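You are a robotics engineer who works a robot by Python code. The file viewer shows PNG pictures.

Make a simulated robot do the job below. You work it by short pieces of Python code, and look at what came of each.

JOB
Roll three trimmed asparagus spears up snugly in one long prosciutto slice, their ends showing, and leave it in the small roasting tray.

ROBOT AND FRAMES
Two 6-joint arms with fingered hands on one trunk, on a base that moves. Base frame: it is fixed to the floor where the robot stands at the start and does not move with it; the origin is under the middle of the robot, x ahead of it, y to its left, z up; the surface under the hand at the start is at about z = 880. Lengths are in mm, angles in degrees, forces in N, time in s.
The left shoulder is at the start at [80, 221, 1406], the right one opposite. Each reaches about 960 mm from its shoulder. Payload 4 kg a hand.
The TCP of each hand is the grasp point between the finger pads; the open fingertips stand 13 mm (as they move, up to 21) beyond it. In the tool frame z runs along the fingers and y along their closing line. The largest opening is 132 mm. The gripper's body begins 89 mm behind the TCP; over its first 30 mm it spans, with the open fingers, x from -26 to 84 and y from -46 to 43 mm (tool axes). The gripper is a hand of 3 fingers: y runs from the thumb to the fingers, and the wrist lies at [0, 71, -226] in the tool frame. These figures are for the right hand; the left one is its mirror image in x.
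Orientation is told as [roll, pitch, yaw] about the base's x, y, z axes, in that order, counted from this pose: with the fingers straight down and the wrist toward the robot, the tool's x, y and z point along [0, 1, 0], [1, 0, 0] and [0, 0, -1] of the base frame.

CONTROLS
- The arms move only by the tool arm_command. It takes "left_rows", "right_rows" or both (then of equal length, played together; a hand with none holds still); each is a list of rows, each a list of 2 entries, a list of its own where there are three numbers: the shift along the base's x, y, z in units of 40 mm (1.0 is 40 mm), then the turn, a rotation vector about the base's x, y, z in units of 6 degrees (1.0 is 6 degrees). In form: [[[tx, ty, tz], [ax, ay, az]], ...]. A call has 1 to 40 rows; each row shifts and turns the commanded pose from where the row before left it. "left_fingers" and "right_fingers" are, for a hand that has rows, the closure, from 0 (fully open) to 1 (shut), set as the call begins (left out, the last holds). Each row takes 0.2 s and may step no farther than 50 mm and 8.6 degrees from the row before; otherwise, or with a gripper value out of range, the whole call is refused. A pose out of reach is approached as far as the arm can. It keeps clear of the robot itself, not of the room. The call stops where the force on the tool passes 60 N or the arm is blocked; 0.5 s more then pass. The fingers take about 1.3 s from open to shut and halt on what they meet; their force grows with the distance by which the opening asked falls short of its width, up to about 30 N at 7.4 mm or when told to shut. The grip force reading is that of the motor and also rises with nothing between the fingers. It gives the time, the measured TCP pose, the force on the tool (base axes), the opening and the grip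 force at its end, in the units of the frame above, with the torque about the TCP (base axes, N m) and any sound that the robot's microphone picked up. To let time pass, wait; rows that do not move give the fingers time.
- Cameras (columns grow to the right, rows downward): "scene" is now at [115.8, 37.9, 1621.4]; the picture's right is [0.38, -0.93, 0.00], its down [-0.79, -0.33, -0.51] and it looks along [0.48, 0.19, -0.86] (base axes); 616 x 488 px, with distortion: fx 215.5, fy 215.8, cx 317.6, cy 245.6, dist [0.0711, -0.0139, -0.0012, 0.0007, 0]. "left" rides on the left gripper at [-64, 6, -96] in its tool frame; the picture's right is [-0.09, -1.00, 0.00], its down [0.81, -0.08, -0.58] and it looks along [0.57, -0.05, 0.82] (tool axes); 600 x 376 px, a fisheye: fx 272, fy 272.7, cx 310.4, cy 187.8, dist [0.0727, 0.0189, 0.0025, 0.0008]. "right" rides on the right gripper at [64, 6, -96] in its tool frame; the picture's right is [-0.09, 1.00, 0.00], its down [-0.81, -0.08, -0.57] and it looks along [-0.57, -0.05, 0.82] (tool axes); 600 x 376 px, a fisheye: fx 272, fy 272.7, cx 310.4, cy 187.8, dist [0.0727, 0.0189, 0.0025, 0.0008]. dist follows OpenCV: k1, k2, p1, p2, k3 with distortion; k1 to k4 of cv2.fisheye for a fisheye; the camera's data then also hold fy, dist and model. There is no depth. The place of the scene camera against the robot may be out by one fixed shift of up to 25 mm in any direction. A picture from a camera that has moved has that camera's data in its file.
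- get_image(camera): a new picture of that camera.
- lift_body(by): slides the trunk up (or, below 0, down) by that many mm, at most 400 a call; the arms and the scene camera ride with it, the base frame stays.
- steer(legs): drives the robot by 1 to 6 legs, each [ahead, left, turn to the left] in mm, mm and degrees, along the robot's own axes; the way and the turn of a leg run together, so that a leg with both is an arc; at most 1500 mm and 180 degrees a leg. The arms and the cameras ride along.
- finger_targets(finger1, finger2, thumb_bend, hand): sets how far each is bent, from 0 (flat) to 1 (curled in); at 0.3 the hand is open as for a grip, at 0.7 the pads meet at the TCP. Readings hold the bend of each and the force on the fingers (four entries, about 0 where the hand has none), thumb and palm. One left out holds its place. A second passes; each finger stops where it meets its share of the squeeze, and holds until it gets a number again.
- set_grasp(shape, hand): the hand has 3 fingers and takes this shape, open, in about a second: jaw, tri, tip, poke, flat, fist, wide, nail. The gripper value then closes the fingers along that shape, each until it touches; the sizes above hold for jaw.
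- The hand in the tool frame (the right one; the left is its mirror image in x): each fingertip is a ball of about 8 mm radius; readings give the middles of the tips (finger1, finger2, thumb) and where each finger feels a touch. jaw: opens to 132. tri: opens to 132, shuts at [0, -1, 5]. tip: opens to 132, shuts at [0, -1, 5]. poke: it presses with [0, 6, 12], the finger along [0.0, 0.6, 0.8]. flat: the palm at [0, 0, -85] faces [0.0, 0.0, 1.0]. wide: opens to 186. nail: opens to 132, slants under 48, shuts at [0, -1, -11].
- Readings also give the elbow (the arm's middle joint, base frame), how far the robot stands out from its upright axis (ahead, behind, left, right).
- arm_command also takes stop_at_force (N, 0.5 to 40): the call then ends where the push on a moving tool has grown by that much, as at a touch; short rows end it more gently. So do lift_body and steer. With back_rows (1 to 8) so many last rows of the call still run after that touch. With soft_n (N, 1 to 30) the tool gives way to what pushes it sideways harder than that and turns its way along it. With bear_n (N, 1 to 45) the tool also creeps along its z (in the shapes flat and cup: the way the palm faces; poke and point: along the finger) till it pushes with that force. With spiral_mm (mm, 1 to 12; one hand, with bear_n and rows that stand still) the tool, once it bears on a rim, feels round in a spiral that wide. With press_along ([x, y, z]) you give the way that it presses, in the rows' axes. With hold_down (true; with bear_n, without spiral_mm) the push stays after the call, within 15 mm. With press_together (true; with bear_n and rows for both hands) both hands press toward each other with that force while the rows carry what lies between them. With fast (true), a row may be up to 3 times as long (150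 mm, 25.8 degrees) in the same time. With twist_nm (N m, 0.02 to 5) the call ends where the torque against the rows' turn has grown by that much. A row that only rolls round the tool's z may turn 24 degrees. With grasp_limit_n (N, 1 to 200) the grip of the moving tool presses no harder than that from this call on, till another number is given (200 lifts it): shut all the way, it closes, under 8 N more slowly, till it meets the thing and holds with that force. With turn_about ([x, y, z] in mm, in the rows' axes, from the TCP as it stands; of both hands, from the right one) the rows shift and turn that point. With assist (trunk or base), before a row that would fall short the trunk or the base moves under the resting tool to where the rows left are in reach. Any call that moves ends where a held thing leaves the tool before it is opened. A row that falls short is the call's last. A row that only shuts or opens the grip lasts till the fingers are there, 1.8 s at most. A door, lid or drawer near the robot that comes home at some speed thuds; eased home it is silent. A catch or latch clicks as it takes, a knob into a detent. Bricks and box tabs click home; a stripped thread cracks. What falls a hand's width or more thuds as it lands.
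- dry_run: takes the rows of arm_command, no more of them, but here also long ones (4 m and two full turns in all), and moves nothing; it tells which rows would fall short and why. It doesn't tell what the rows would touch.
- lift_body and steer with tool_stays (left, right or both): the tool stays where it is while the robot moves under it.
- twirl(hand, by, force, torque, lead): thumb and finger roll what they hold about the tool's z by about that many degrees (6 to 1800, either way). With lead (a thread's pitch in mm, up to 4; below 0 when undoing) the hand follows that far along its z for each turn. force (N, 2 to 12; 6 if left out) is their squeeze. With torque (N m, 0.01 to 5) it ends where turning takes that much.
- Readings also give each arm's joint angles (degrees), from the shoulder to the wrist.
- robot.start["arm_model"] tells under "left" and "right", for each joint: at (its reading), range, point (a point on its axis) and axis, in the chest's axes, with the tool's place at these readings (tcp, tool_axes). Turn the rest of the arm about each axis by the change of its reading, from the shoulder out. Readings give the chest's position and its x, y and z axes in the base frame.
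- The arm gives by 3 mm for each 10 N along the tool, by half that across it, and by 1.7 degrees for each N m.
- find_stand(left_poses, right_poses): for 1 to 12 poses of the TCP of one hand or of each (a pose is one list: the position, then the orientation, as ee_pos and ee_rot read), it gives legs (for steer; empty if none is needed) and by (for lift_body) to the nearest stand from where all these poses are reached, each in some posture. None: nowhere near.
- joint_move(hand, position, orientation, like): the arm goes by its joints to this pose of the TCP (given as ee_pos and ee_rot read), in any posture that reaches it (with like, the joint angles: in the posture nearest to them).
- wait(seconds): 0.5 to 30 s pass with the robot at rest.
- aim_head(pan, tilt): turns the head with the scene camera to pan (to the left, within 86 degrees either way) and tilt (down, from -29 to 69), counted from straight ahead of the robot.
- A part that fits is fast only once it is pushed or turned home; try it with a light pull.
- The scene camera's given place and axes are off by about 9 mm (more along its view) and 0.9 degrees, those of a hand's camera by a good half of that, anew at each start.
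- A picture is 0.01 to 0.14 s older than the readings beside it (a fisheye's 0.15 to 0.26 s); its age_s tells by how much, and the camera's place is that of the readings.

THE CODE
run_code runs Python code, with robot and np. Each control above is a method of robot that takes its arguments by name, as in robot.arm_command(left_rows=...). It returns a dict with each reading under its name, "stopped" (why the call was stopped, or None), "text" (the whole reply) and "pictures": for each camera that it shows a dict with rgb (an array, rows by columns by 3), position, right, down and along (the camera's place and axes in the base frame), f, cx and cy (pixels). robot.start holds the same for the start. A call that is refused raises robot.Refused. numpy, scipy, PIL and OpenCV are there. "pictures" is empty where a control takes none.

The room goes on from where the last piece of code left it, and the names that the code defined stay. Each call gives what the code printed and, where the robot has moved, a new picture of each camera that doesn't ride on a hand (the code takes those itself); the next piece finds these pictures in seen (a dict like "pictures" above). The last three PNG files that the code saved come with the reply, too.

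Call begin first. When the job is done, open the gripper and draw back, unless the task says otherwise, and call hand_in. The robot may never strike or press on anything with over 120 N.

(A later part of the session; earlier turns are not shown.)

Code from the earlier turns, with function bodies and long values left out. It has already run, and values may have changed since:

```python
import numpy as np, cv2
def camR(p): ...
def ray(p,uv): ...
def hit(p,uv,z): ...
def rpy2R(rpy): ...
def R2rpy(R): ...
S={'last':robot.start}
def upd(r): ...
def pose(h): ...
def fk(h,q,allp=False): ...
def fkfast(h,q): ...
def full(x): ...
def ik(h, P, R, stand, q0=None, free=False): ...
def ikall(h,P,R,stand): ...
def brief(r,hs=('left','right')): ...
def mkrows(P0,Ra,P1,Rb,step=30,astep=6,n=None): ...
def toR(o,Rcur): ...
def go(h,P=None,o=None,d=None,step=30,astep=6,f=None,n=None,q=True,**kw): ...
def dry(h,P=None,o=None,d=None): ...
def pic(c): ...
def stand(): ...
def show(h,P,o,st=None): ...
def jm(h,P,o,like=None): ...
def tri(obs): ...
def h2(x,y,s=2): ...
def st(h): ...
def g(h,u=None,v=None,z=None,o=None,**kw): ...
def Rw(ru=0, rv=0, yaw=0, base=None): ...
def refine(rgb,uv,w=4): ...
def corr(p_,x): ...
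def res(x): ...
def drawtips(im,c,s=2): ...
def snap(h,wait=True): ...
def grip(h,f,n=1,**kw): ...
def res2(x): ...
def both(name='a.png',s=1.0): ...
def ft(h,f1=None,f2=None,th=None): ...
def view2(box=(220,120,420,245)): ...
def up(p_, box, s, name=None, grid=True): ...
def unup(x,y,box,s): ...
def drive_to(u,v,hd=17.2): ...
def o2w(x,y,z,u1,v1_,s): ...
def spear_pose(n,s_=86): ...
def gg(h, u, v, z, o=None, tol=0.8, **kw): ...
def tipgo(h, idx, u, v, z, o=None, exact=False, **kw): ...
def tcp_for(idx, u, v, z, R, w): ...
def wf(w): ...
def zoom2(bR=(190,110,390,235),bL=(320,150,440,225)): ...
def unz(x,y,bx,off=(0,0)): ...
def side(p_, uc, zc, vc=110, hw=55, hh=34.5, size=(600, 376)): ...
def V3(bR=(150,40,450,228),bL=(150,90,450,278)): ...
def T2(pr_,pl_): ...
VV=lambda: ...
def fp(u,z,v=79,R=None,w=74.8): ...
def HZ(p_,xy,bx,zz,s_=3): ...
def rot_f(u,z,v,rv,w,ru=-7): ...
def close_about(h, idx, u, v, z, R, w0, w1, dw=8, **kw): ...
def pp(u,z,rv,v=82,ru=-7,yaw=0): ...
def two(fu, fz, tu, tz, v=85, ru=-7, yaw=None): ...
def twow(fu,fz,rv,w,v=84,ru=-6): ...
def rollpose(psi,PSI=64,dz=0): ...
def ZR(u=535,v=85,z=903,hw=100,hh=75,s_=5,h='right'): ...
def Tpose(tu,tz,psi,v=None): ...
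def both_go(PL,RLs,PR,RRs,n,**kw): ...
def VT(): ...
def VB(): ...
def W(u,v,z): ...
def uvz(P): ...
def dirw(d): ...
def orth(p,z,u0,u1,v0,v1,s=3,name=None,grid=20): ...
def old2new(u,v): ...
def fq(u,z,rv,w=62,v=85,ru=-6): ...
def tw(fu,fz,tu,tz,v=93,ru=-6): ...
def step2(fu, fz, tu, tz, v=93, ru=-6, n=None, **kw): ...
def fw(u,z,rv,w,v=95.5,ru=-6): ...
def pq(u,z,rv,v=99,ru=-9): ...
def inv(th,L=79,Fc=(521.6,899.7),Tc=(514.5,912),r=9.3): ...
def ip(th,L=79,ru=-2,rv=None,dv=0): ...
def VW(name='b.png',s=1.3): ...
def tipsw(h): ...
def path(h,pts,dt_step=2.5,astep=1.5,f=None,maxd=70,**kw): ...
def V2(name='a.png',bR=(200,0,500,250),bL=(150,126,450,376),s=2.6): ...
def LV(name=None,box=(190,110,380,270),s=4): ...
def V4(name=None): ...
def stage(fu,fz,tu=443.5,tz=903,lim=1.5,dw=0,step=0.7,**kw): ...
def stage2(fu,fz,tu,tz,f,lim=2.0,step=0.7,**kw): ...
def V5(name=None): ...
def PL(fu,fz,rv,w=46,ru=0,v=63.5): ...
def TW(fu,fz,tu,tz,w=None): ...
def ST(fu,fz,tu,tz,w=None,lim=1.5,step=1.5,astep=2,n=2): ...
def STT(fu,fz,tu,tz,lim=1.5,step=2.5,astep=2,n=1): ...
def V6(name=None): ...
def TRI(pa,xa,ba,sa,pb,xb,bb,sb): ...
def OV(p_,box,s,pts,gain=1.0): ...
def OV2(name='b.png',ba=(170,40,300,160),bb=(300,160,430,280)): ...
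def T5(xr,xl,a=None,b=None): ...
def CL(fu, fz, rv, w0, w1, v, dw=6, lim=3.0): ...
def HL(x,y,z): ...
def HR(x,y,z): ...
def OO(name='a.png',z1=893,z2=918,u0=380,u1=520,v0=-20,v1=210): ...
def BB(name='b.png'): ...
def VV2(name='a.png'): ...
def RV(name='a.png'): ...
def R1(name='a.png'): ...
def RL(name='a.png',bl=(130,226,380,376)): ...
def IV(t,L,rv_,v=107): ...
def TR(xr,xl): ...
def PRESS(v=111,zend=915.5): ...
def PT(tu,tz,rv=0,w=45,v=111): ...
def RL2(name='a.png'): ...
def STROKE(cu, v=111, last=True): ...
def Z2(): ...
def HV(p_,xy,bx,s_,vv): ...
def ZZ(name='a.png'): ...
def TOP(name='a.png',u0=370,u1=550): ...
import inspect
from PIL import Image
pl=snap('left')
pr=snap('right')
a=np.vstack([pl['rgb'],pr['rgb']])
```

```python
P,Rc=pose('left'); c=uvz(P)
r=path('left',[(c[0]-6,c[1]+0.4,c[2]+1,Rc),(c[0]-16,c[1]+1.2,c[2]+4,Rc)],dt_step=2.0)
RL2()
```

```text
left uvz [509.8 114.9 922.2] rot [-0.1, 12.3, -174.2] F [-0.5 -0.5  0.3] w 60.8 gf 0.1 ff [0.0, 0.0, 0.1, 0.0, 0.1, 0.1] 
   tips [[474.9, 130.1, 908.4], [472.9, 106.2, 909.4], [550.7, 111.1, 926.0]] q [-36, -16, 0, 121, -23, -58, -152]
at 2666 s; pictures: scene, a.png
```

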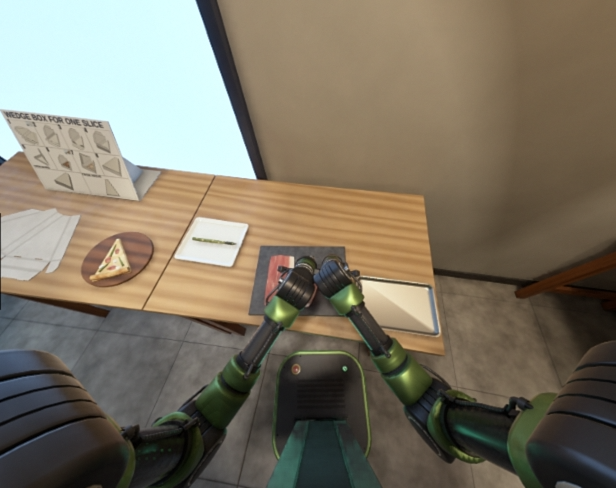

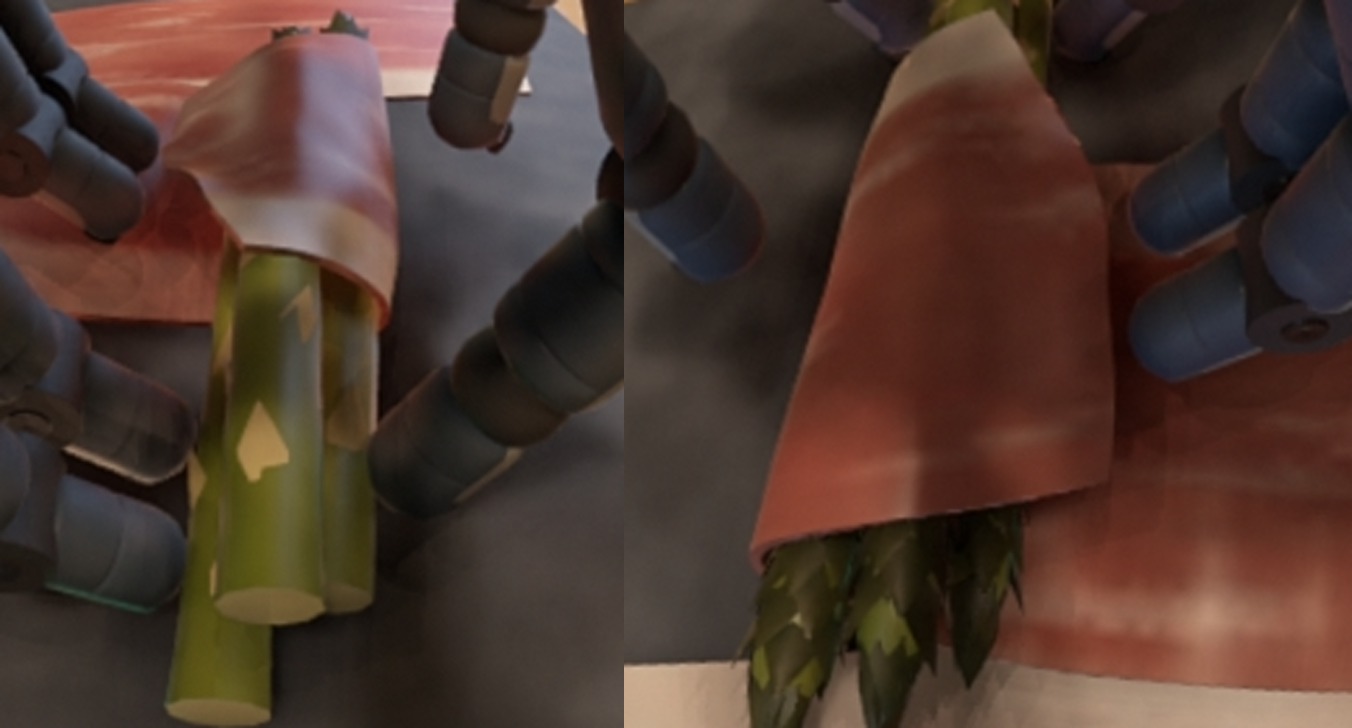

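```python
a,b=S['R'],S['L']
bR=(180,20,420,300); bL=(170,116,430,376)
def TT(xr,xl): return TRI(S['R'],xr,bR,2.6,S['L'],(xl[0]-624,xl[1]),bL,2.8)
print('head corner',TT((183,103),(1110,485)))
print('butt corner',TT((200,185),(1045,95)), TT((165,160),(1085,150)), TT((165,160),(1105,230)))
print('top right edge',TT((270,248),(993,12)))
print('top left edge',TT((285,36),(925,518)))
print('front left edge',TT((372,50),(755,555)))
ZZ()
```

```text
head corner (array([488.3, 153.6, 905.5]), 0.01)
butt corner (array([493.3,  90.5, 921.5]), 0.75) (array([486.9, 102.5, 919.9]), 0.05) (array([485.5, 113.9, 912.8]), 0.32)
top right edge (array([503.3,  68.2, 923.5]), 2.3)
top left edge (array([514. , 160.3, 920.1]), 1.7)
front left edge (array([539.4, 164.4, 914.5]), 0.42)
at 2667 s; pictures: scene, a.png
```

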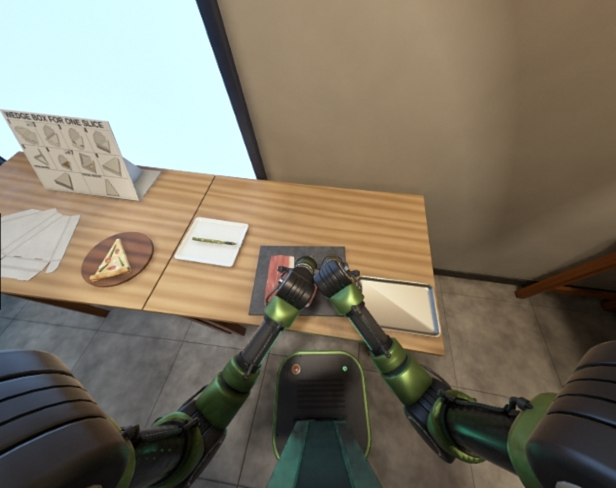

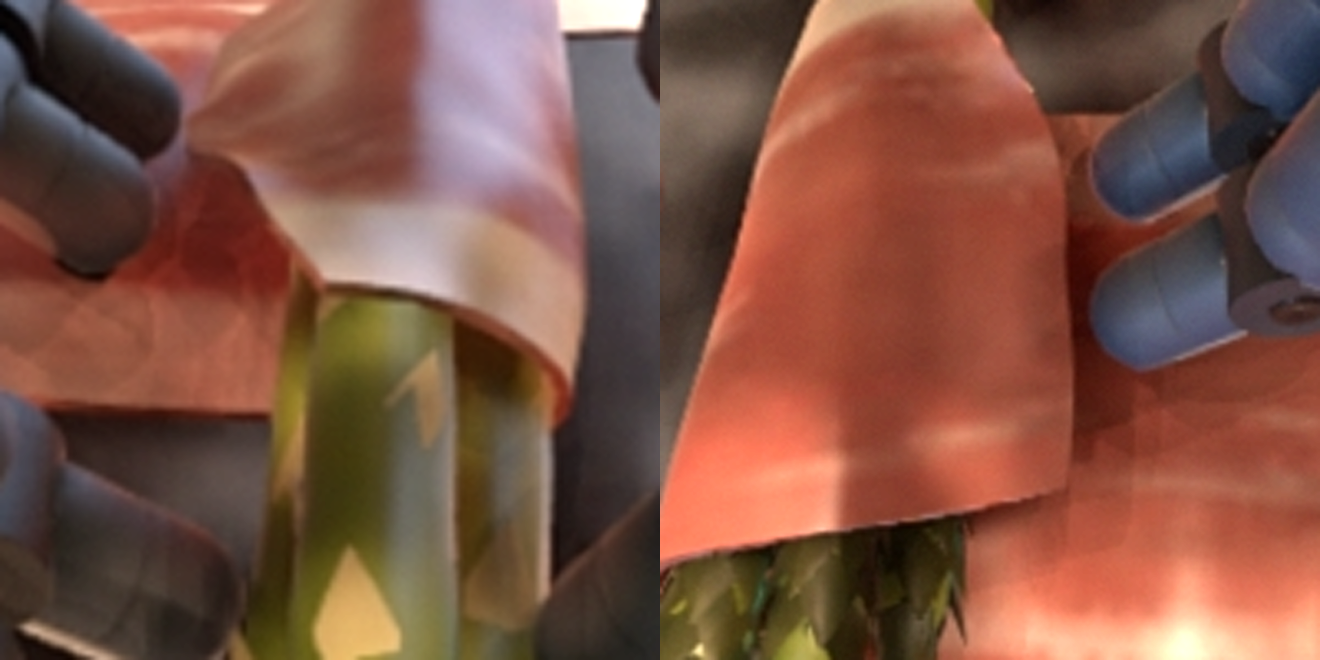

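```python
b=S['L']; a=S['R']
print(uvz(b['position']),uvz(a['position']))
i1=np.array(orth(b,902,470,570,50,215,s=5)); i2=np.array(orth(a,902,470,570,0,165,s=5))
Image.fromarray(np.hstack([np.clip(i1*1.5,0,255).astype(np.uint8),i2])).save('a.png')
```

```text
[ 486.35636468  182.71365426 1018.01436438] [499.3990545  -21.18097809 997.16733373]
at 2667 s; pictures: a.png
```

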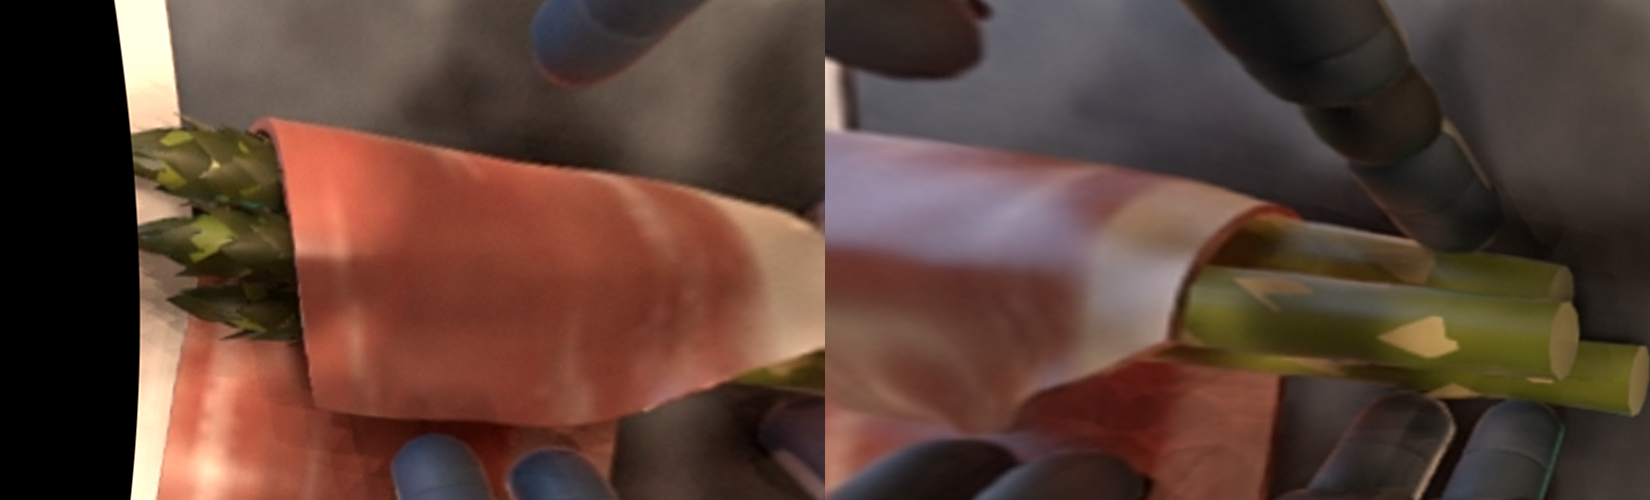

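```python
YL=-8
pts=[PL(478,922,-8,w=58,v=124),PL(488,934,-4,w=58,v=134),PL(496,932,0,w=58,v=135),PL(493,921,0,w=58,v=135),PL(490,913,0,w=58,v=135),PL(488,906,0,w=58,v=135)]
r=path('left',pts,dt_step=3,astep=2,f=wf(58),grasp_limit_n=2)
print(r['stopped'])
RL2()
```

```text
left uvz [524.1 129.9 911.7] rot [0.1, -0.3, -177.4] F [-0.2  0.   0.1] w 57.6 gf 0.0 ff [0.0, 0.0, 0.1, 0.0, 0.1, 0.1] 
   tips [[489.3, 146.2, 907.1], [485.5, 122.4, 906.6], [561.3, 124.8, 906.4]] q [-28, -8, 0, 115, -9, -69, -167] 
None
at 2673 s; pictures: scene, a.png
```

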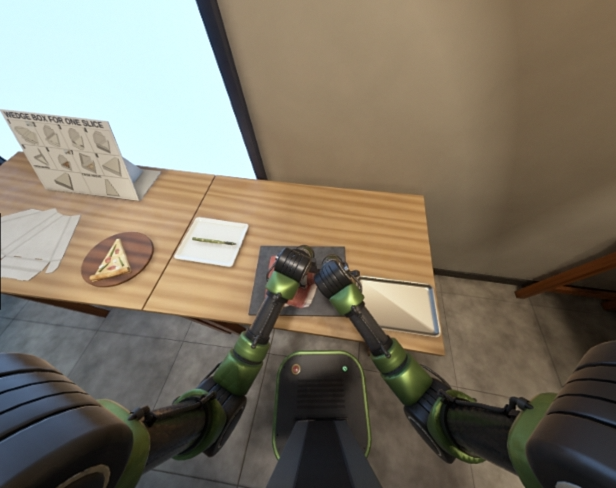

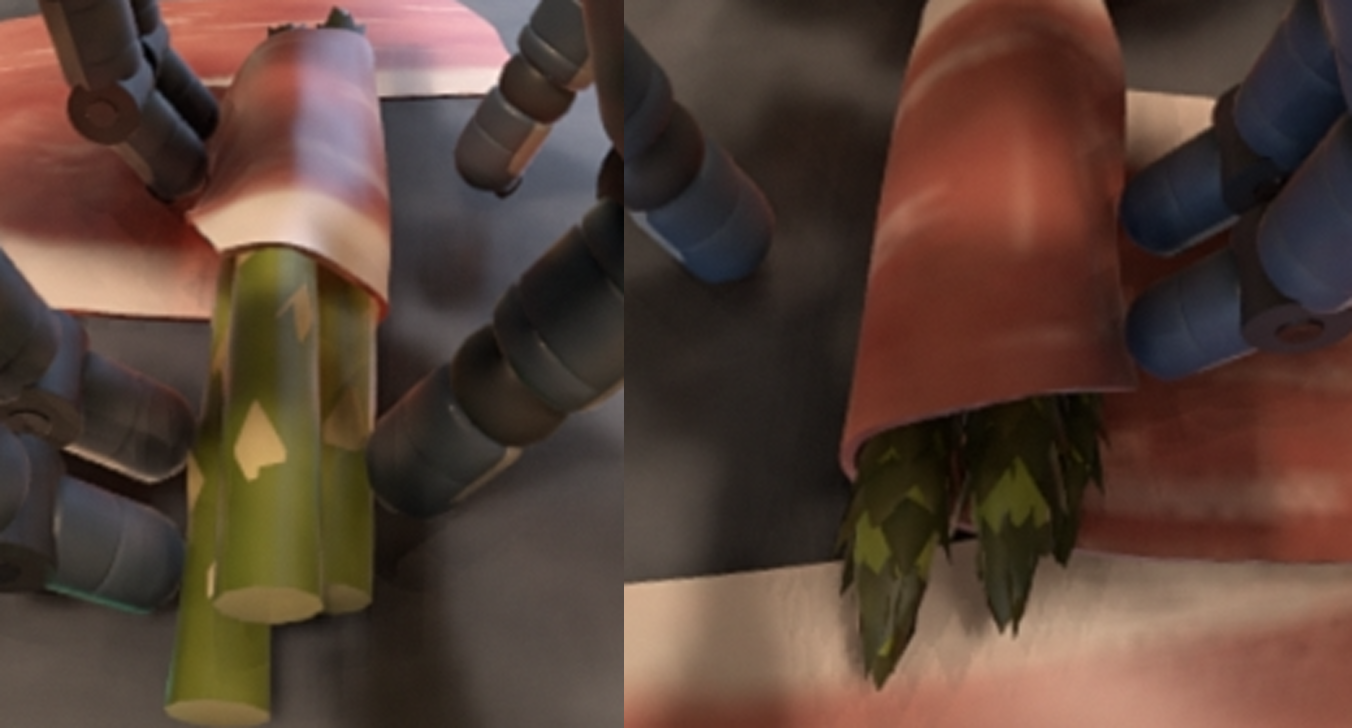

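```python
b=S['L']; a=S['R']
print(uvz(b['position']),uvz(a['position']))
i1=np.array(orth(b,902,470,570,70,215,s=5)); 
i2=OV(a,(220,20,360,170),4.4,[],1.3)
i1=np.clip(i1*1.7,0,255).astype(np.uint8)
H=max(i1.shape[0],i2.shape[0])
pad=lambda im:np.vstack([im,np.zeros((H-im.shape[0],im.shape[1],3),np.uint8)])
Image.fromarray(np.hstack([pad(i1),pad(i2)])).save('a.png')
print('F head',TT((340,8),(878,685)),'T head',TT((280,28),(1012,632)))
print('top left edge',TT((290,30),(1010,394)))
```

```text
[ 527.14673299  196.11188942 1010.53270775] [499.39868434 -21.18157207 997.16744747]
F head (array([535.5, 195.6, 914.8]), 0.08) T head (array([518.1, 190. , 910.5]), 1.38)
top left edge (array([517.7, 162.3, 921.3]), 0.65)
at 2673 s; pictures: a.png
```

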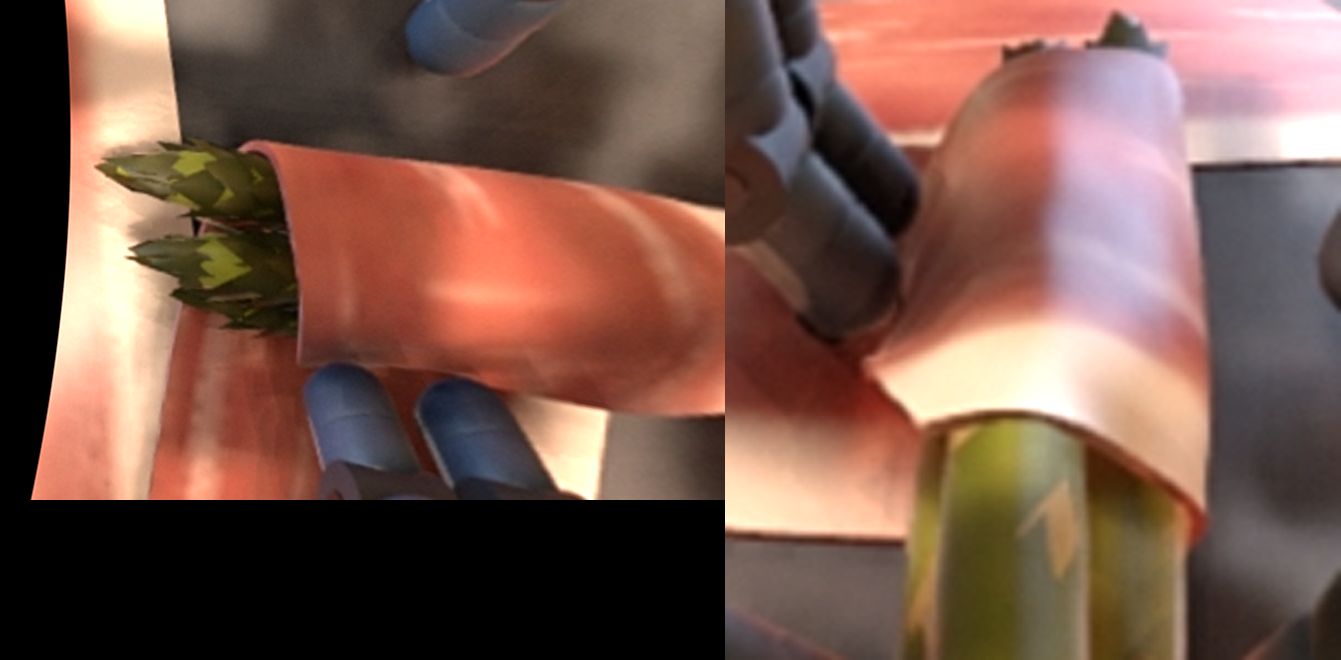

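```python
CL(488,906,0,58,45,135,dw=5,lim=1.5)
grip('right',wf(35),n=2,grasp_limit_n=2); st('right')
RL2()
a=S['R']; b=S['L']
```

```text
54 [488.4 134.  903.1] [559.1 124.9 905. ] [0.0, 0.0, 0.1, 0.0, 0.0, 0.1] None
49 [486.9 136.  907.1] [554.  126.7 908.2] [0.0, 0.1, 0.0, 0.0, 0.0, 0.1] None
45 [488.9 134.8 905.8] [550.2 125.4 906.5] [0.0, 0.1, 0.0, 0.0, 0.0, 0.0] None
right uvz [504.7  38.8 907.5] rot [-0.4, 1.0, -168.4] F [ 0.2  0.1 -0.5] w 35.8 gf 0.1 ff [0.2, 0.1, 0.0, 0.0, 0.2, 0.1] 
   tips [[480.6, 26.9, 902.2], [481.2, 51.0, 901.8], [532.4, 39.4, 905.0]] q [-37, -10, 0, 117, -27, -76, -138]
at 2682 s; pictures: scene, a.png
```

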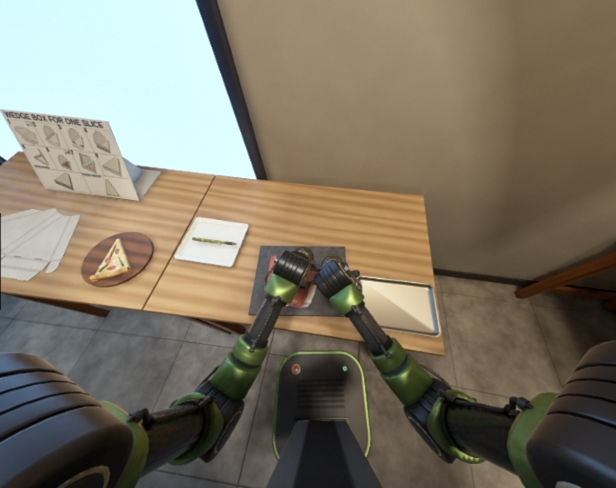

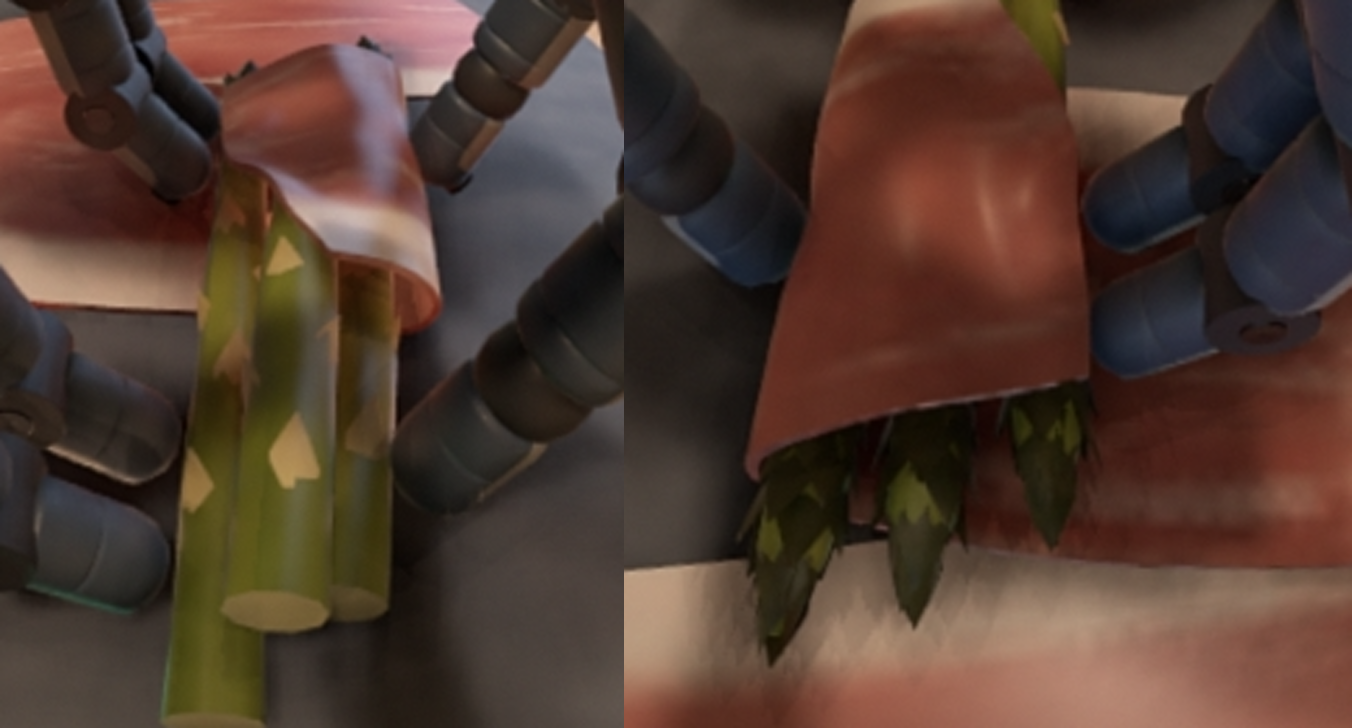

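```python
b=S['L']; a=S['R']
i1=np.array(orth(b,905,470,570,60,215,s=5)); i2=np.array(orth(a,905,470,570,-5,150,s=5))
Image.fromarray(np.hstack([np.clip(i1*1.7,0,255).astype(np.uint8),i2])).save('a.png')
print('F head',TT((360,36),(772,665)),'R head',TT((252,60),(1053,547)))
print('head corner',TT((225,85),(1088,380)))
print('top left',TT((335,45),(900,408)))
print('tip mid',TT((222,160),(1070,125)), TT((262,168),(1035,45)))
```

```text
F head (array([542.8, 193.7, 906.5]), 1.08) R head (array([507.2, 179.2, 905.2]), 0.38)
head corner (array([499.6, 156.6, 908.6]), 0.2)
top left (array([527.6, 162.1, 916.9]), 1.38)
tip mid (array([497.6, 112.5, 912.9]), 0.42) (array([504.1,  99.2, 919.2]), 1.85)
at 2682 s; pictures: a.png
```

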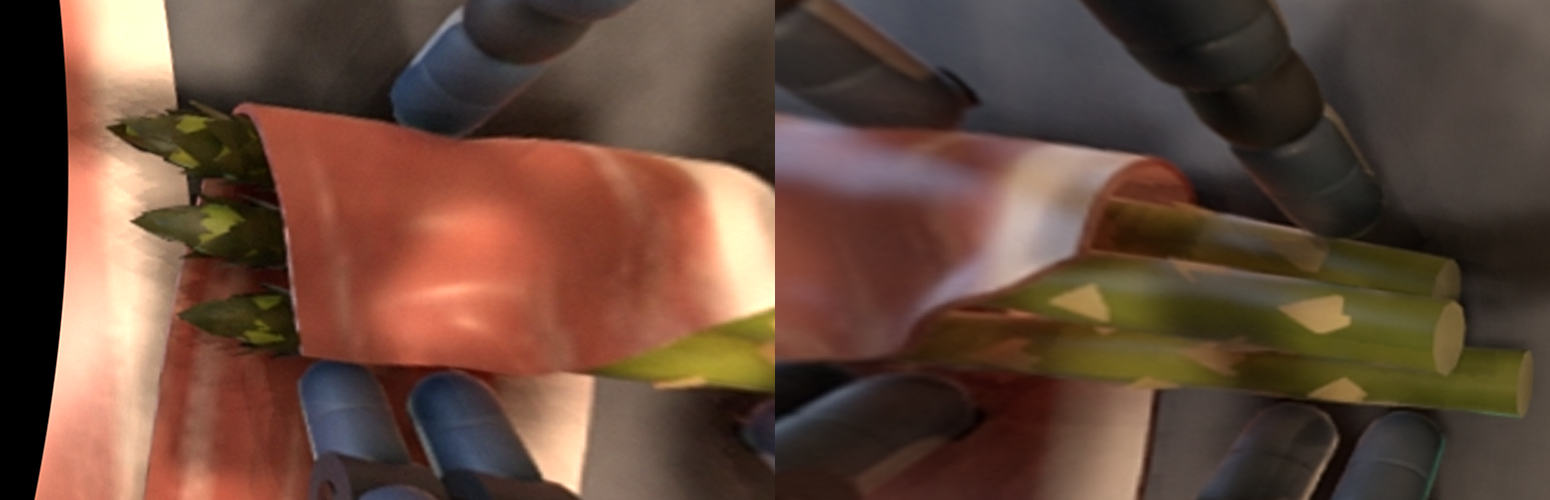

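```python
Rr2=Rw(0.5,-1.3,-7)
grip('right',wf(46),n=1)
r=path('right',[(507,46,909,Rr2),(510,58,908.3,Rr2)],dt_step=3,astep=2)
def CT(tu,tz,rv,w0,w1,v,dw=4,lim=2.0,step=30):
    # close with the thumb standing still
    for w_ in np.linspace(w0,w1,int(np.ceil(abs(w0-w1)/dw))+1)[1:]:
        p=PT(tu,tz,rv,w=max(w_,0),v=v); P0,Ra=pose('left')
        rows=mkrows(P0,Ra,W(*p[:3]),p[3],step,4,1)
        r=upd(robot.arm_command(left_rows=rows,left_fingers=float(wf(max(w_,0))),grasp_limit_n=lim))
        T_=tipsw('left'); print(round(w_),np.round(T_[:2].mean(0),1),np.round(T_[2],1),r['left_finger forces'],r['stopped'])
CT(549,905.5,0,45,37,125.5,dw=4)
RL2()
```

```text
right uvz [508.   52.2 907.8] rot [-0.7, 1.7, -176.8] F [-0.7  0.2  0.6] w 46.3 gf 0.1 ff [0.0, 0.0, 0.0, 0.0, 0.1, 0.1] 
   tips [[476.4, 44.4, 901.4], [478.6, 67.8, 900.5], [540.2, 48.1, 904.9]] q [-40, -7, 0, 114, -33, -80, -128] 
41 [491.2 134.1 904.4] [548.9 125.9 905.4] [0.3, 0.8, 0.1, 0.1, 0.0, 0.1] None
37 [493.2 134.4 903.8] [548.2 126.5 905.3] [0.7, 1.2, 0.0, 0.0, 0.0, 0.0] None
at 2687 s; pictures: scene, a.png
```

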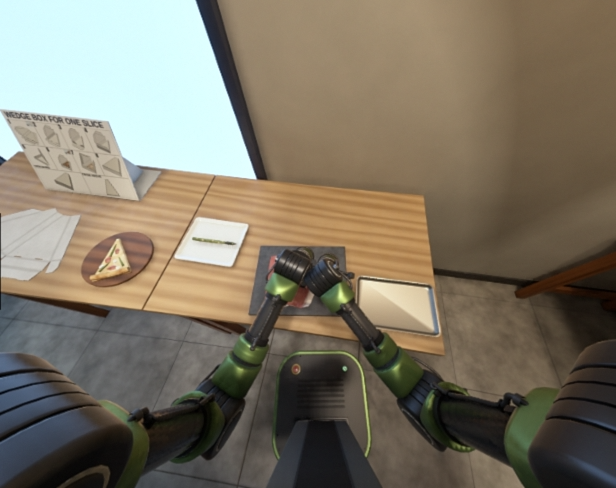

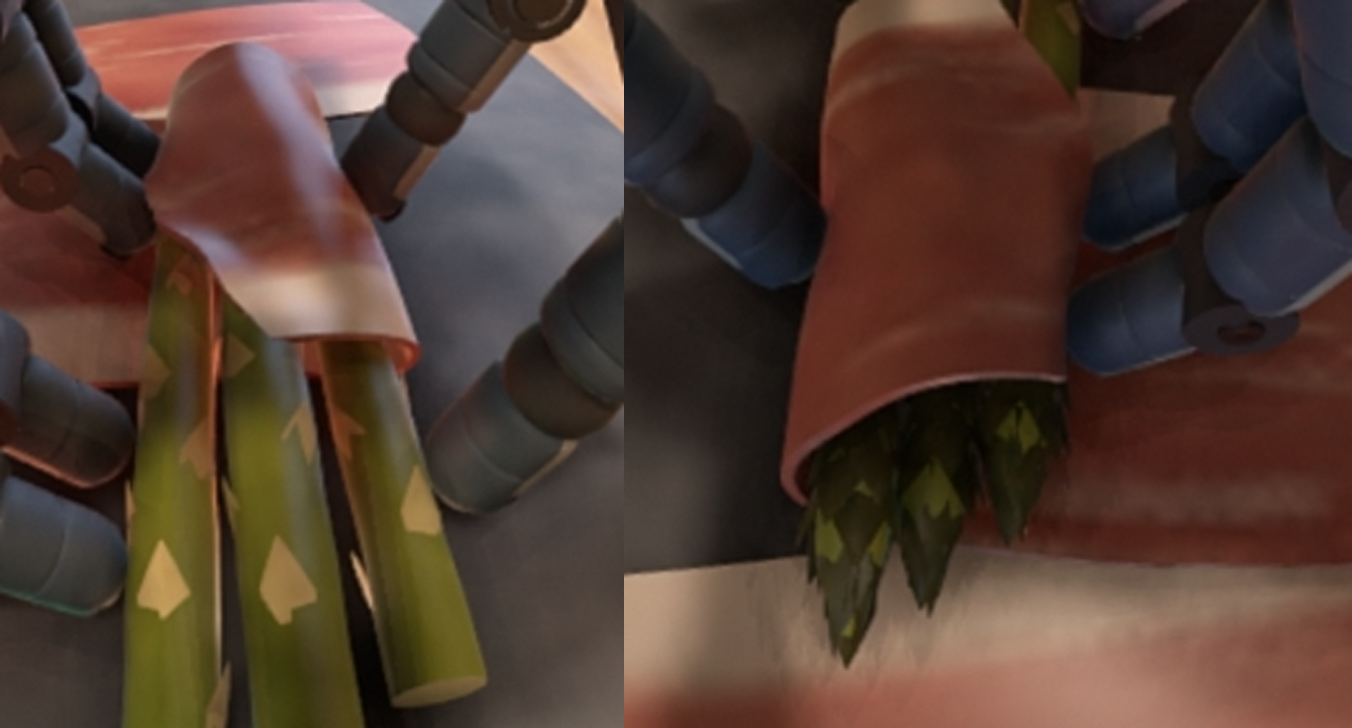

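```python
grip('right',wf(40),n=3,grasp_limit_n=1.5); st('right')
r=path('left',[PL(490,907,0,w=44,v=134),PL(484,912,0,w=56,v=134)],dt_step=2.5,f=wf(56))
r=path('left',[PL(484,935,0,w=56,v=134)],dt_step=6)
RL2()
print('head corner', S['L']['position'])
```

```text
right uvz [508.   52.2 908.1] rot [-0.8, 1.8, -176.7] F [-0.2 -0.1 -0.5] w 42.3 gf 1.8 ff [0.3, 0.7, 0.1, 0.0, 0.9, 0.0] 
   tips [[478.2, 44.7, 901.6], [480.6, 67.7, 902.5], [538.6, 48.4, 905.3]] q [-40, -7, 0, 114, -33, -80, -128] 
left uvz [520.1 130.3 910.3] rot [-0.1, -0.3, -177.6] F [ 1.7 -0.6 -0.1] w 56.1 gf 0.0 ff [0.0, 0.0, 0.1, 0.0, 0.0, 0.0] 
   tips [[486.9, 147.2, 905.7], [482.8, 123.2, 905.4], [557.8, 124.6, 905.6]] q [-28, -8, 0, 116, -9, -69, -166] 
left uvz [520.  130.2 910.4] rot [-0.1, -0.3, -177.6] F [ 0.7 -0.1 -0.5] w 56.1 gf 0.0 ff [0.0, 0.0, 0.0, 0.0, 0.0, 0.1] 
   tips [[486.8, 147.1, 905.8], [482.7, 123.2, 905.5], [557.7, 124.5, 905.7]] q [-28, -8, 0, 116, -9, -69, -166] 
head corner [ 450.79796251  352.81388681 1011.34503344]
at 2691 s; pictures: scene, a.png
```

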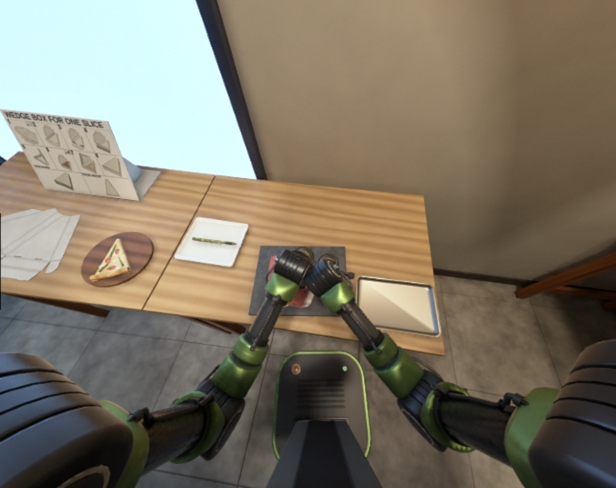

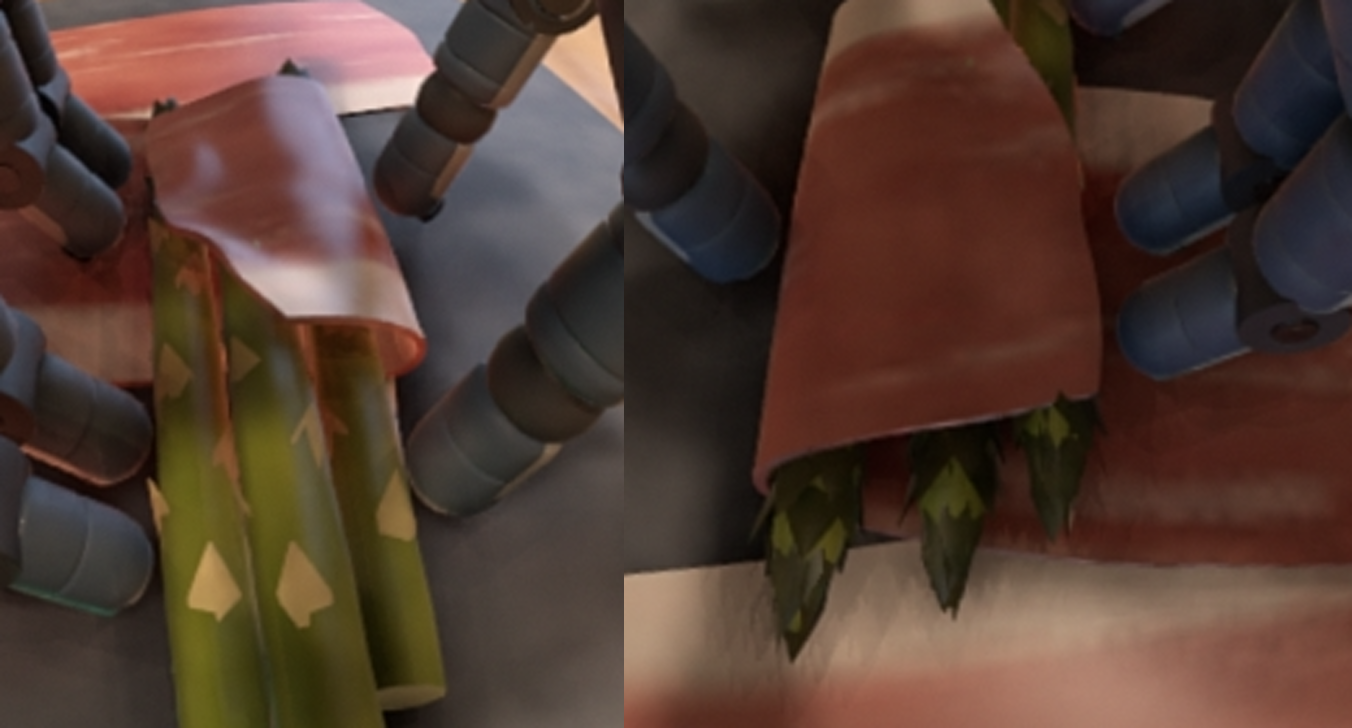

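```python
print(r['text'][:900])
P,Rc=pose('left')
d=robot.dry_run(left_rows=mkrows(P,Rc,P+np.array([0,0,30]),Rc,10,4)); print(d['text'][:900])
```

```text
clock: 2690.2
left_ee_pos: [461.0, 288.0, 910.4]
left_ee_rot: [-0.1, -0.3, -177.6]
left_ft_force: [0.7, 0.0, -0.5]
left_torque: [0.02, -0.01, 0.01]
left_width: 56.1
left_finger_force: 0.0
left_shape: jaw
left_bend: [0.53, 0.53, 0.53]
left_finger forces: [0.0, 0.0, 0.0, 0.0, 0.0, 0.1]
left_fingertips: [[-12.1, 35.3, 4.8], [12.2, 35.9, 5.1], [0.3, -38.1, 4.5]]
left_joint angles: [-28.1, -8.2, 0.0, 115.9, -9.2, -68.9, -166.5]
left_elbow: [56.5, 347.9, 1067.8]
left hand out of reach, approached as far as the arm can: row 1 (row 1: the arm would meet the other arm; short by 6.0 mm and 0.0 degrees)
right_ee_pos: [463.2, 209.1, 908.2]
right_ee_rot: [-0.8, 1.8, -176.7]
right_ft_force: [0.8, 0.6, 0.8]
right_torque: [-0.03, 0.03, 0.01]
right_width: 40.2
right_finger_force: 0.1
right_shape: jaw
right_bend: [0.58, 0.58, 0.57]
right_finger forces: [0.0, 0.1, 0.0, 0.0, 0.1, 0.0]
right_fingertips: [[12
every row is in reach
left fingertips at the last pose, as now bent (base frame): [[423.0, 298.0, 935.0], [424.0, 274.0, 935.0], [496.0, 289.0, 935.0]]
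at 2691 s; pictures: scene
```

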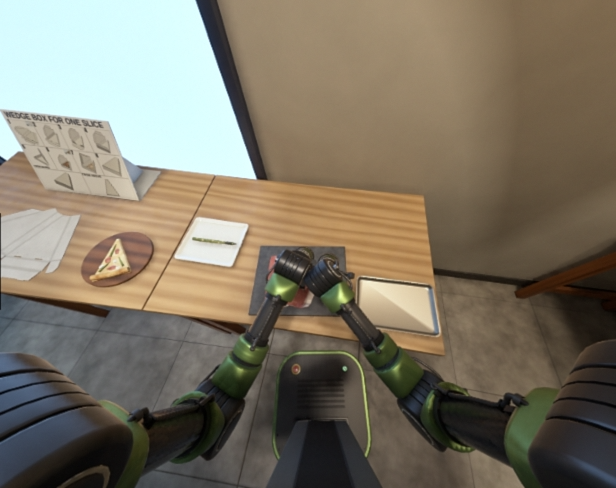

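```python
Rl=Rw(-10,0,-8)
r=path('left',[(520,136,922,Rw(-4,0,-8)),(518,142,950,Rl)],dt_step=6,astep=2)
a=snap('right'); b=snap('left',False); S['R'],S['L']=a,b
i1=np.array(orth(b,903,380,570,40,215,s=4)); i2=OV(a,(200,30,380,220),4,[],1.2)
Image.fromarray(np.hstack([np.clip(i1*1.4,0,255).astype(np.uint8),i2])).save('a.png'); print(uvz(b['position']))
```

```text
left uvz [517.2 142.2 949. ] rot [9.9, 0.0, -177.7] F [-0.4 -0.2 -0.7] w 56.1 gf 0.1 ff [0.0, 0.0, 0.1, 0.0, 0.0, 0.0] 
   tips [[483.8, 158.2, 942.2], [479.8, 134.5, 946.1], [554.7, 135.7, 944.6]] q [-19, -9, 0, 123, 5, -73, -172] 
[ 521.08800303  224.05403526 1036.44663295]
at 2693 s; pictures: scene, a.png
```

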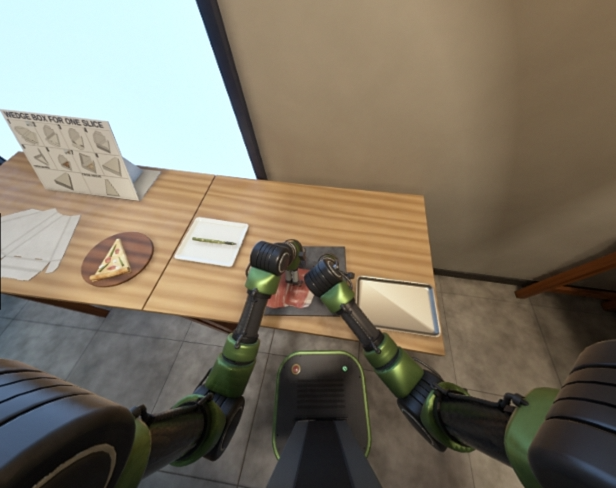

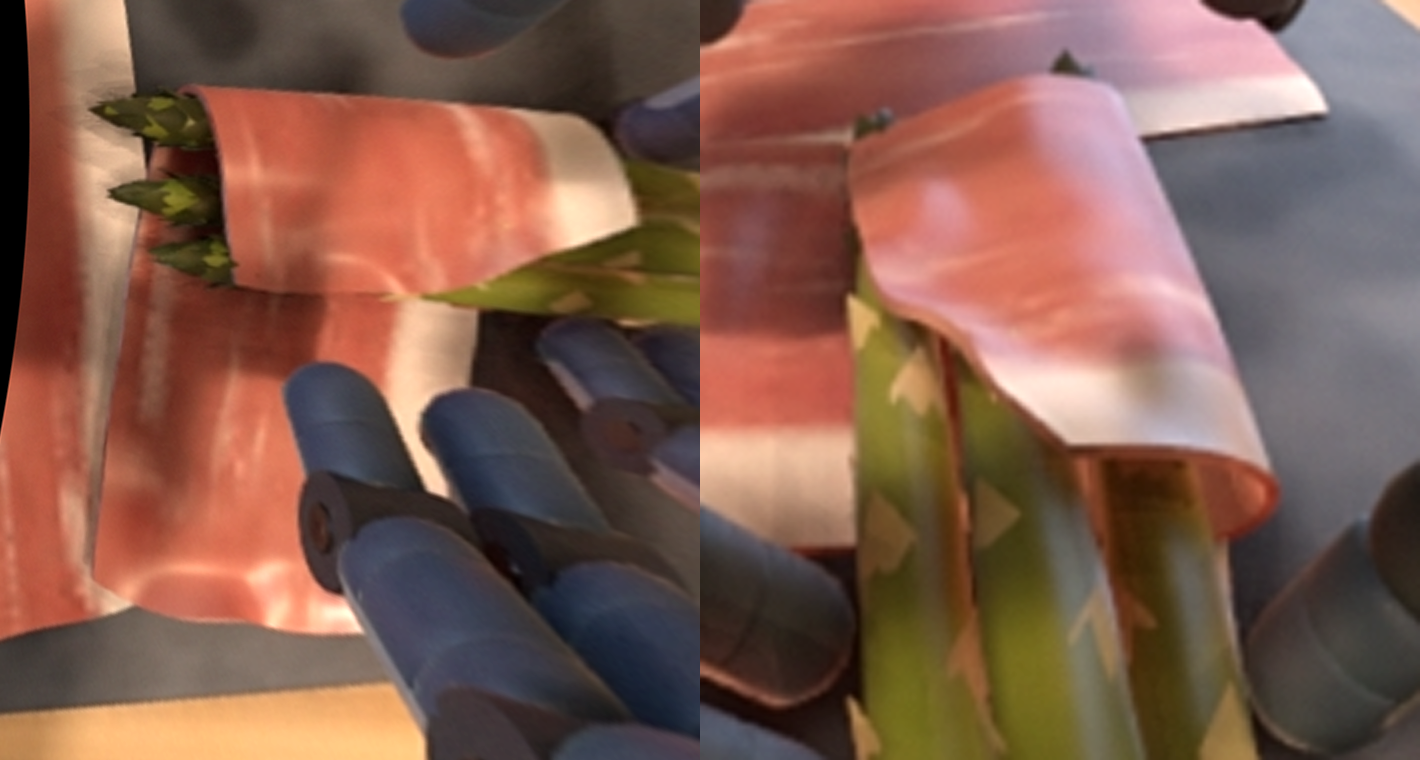

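```python
grip('right',wf(54),n=2)
r=path('right',[(508,48,935,Rr2),(505,0,940,Rr2)],dt_step=7,astep=2)
r=path('right',[(503,-22,935,Rr2)],dt_step=7,f=wf(12))
a=snap('right'); b=snap('left',False); S['R'],S['L']=a,b
i1=np.array(orth(b,900,460,570,60,225,s=4)); i2=np.array(orth(a,900,460,570,-40,125,s=4))
Image.fromarray(np.hstack([np.clip(i1*1.4,0,255).astype(np.uint8),i2])).save('a.png'); print(uvz(a['position']))
```

```text
right uvz [504.6   1.3 941.5] rot [-0.6, 1.2, -176.8] F [-0.9  0.3  0.5] w 53.5 gf 0.0 ff [0.0, 0.0, 0.0, 0.0, 0.1, 0.0] 
   tips [[468.0, -6.1, 936.1], [471.9, 17.4, 935.8], [540.8, -3.2, 937.7]] q [-33, -11, 0, 124, -29, -82, -137] 
right uvz [503.8 -23.3 934.5] rot [-0.7, 1.1, -176.1] F [0.  0.2 0.7] w 16.1 gf 1.1 ff [0.0, 0.0, 0.1, 0.0, 0.0, 0.0] 
   tips [[486.5, -33.8, 928.7], [489.7, -9.5, 929.7], [521.1, -24.7, 930.6]] q [-30, -14, 0, 125, -27, -79, -140] 
[ 490.20300981  -80.01891805 1024.3820185 ]
at 2699 s; pictures: scene, a.png
```

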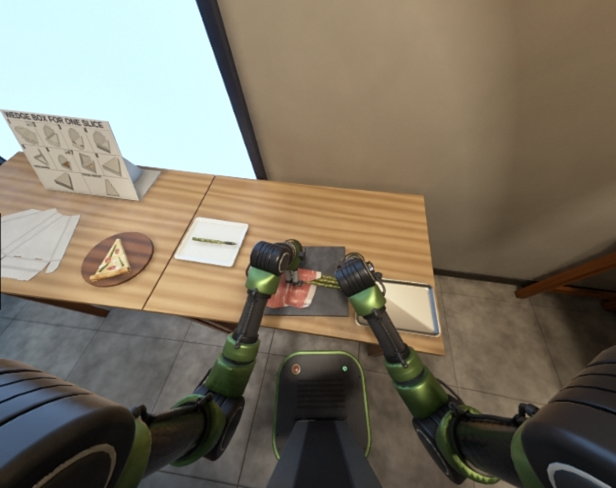

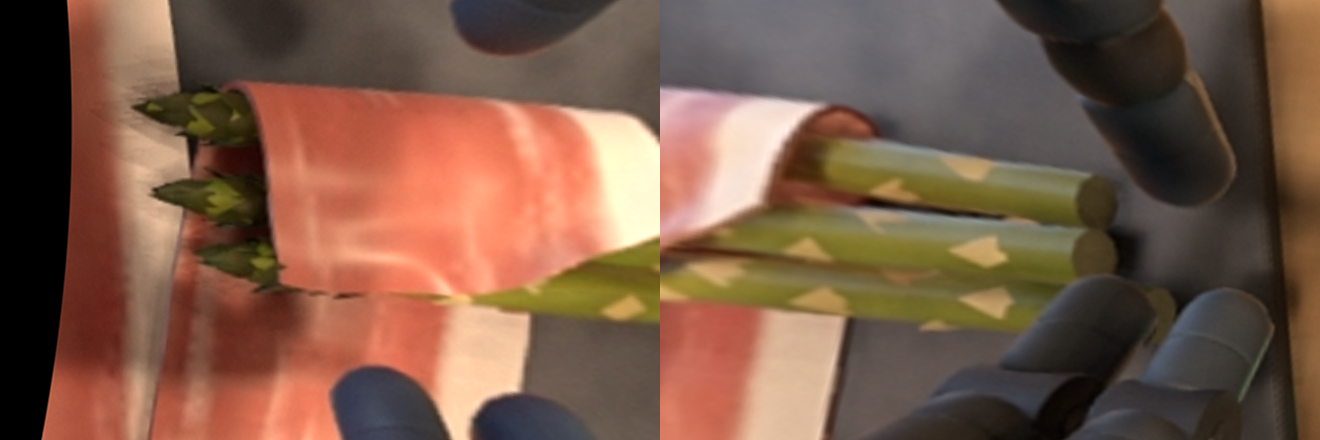

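```python
def RF(u,v,z,R=None):
    # TCP pose putting the right hand's inner finger ball at u,v,z
    R=Rr2 if R is None else R
    t=np.array(S['last']['right_fingertips'][1]); return (*uvz(W(u,v,z)-R@t),R)
st('right')
r=path('right',[RF(490,-13,915),RF(490,-12,903)],dt_step=5)
r=path('right',[RF(492.5,25,903)],dt_step=3)
r=path('right',[RF(491,2,903.5),RF(505,2,903.5)],dt_step=5,f=wf(1))
RL2()
```

```text
right uvz [503.8 -23.2 934.6] rot [-0.6, 1.2, -176.1] F [ 0.1 -0.2 -0.1] w 13.7 gf 0.1 ff [0.0, 0.0, 0.0, 0.1, 0.0, 0.1] 
   tips [[488.9, -34.0, 929.1], [491.4, -9.6, 929.3], [520.4, -25.0, 930.8]] q [-30, -14, 0, 125, -27, -79, -139] 
right uvz [501.7 -26.5 908.1] rot [-0.6, 1.2, -176.7] F [-0.4 -0.3 -0.4] w 12.8 gf 0.0 ff [0.1, 0.1, 0.1, 0.0, 0.0, 0.0] 
   tips [[486.6, -37.2, 902.6], [489.4, -12.7, 902.8], [516.9, -28.2, 904.5]] q [-29, -15, 0, 121, -27, -75, -137] 
right uvz [505.3  11.1 908.4] rot [-0.2, 1.5, -176.3] F [ 0.1  0.5 -0.7] w 12.8 gf 0.1 ff [0.0, 0.4, 0.0, 0.0, 0.4, 0.0] 
   tips [[490.3, 0.3, 902.9], [492.9, 24.7, 903.0], [520.6, 9.5, 904.9]] q [-35, -11, 0, 118, -30, -78, -133] 
right uvz [516.9  -9.5 908.6] rot [-0.5, 1.2, -176.3] F [-0.  -0.2  0. ] w 0.0 gf 1.8 ff [0.1, 0.1, 0.1, 0.0, 0.0, 0.0] 
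   tips [[511.5, -20.7, 904.4], [512.5, 2.8, 904.4], [523.7, -10.8, 904.5]] q [-30, -12, 0, 119, -28, -76, -137]
at 2706 s; pictures: scene, a.png
```

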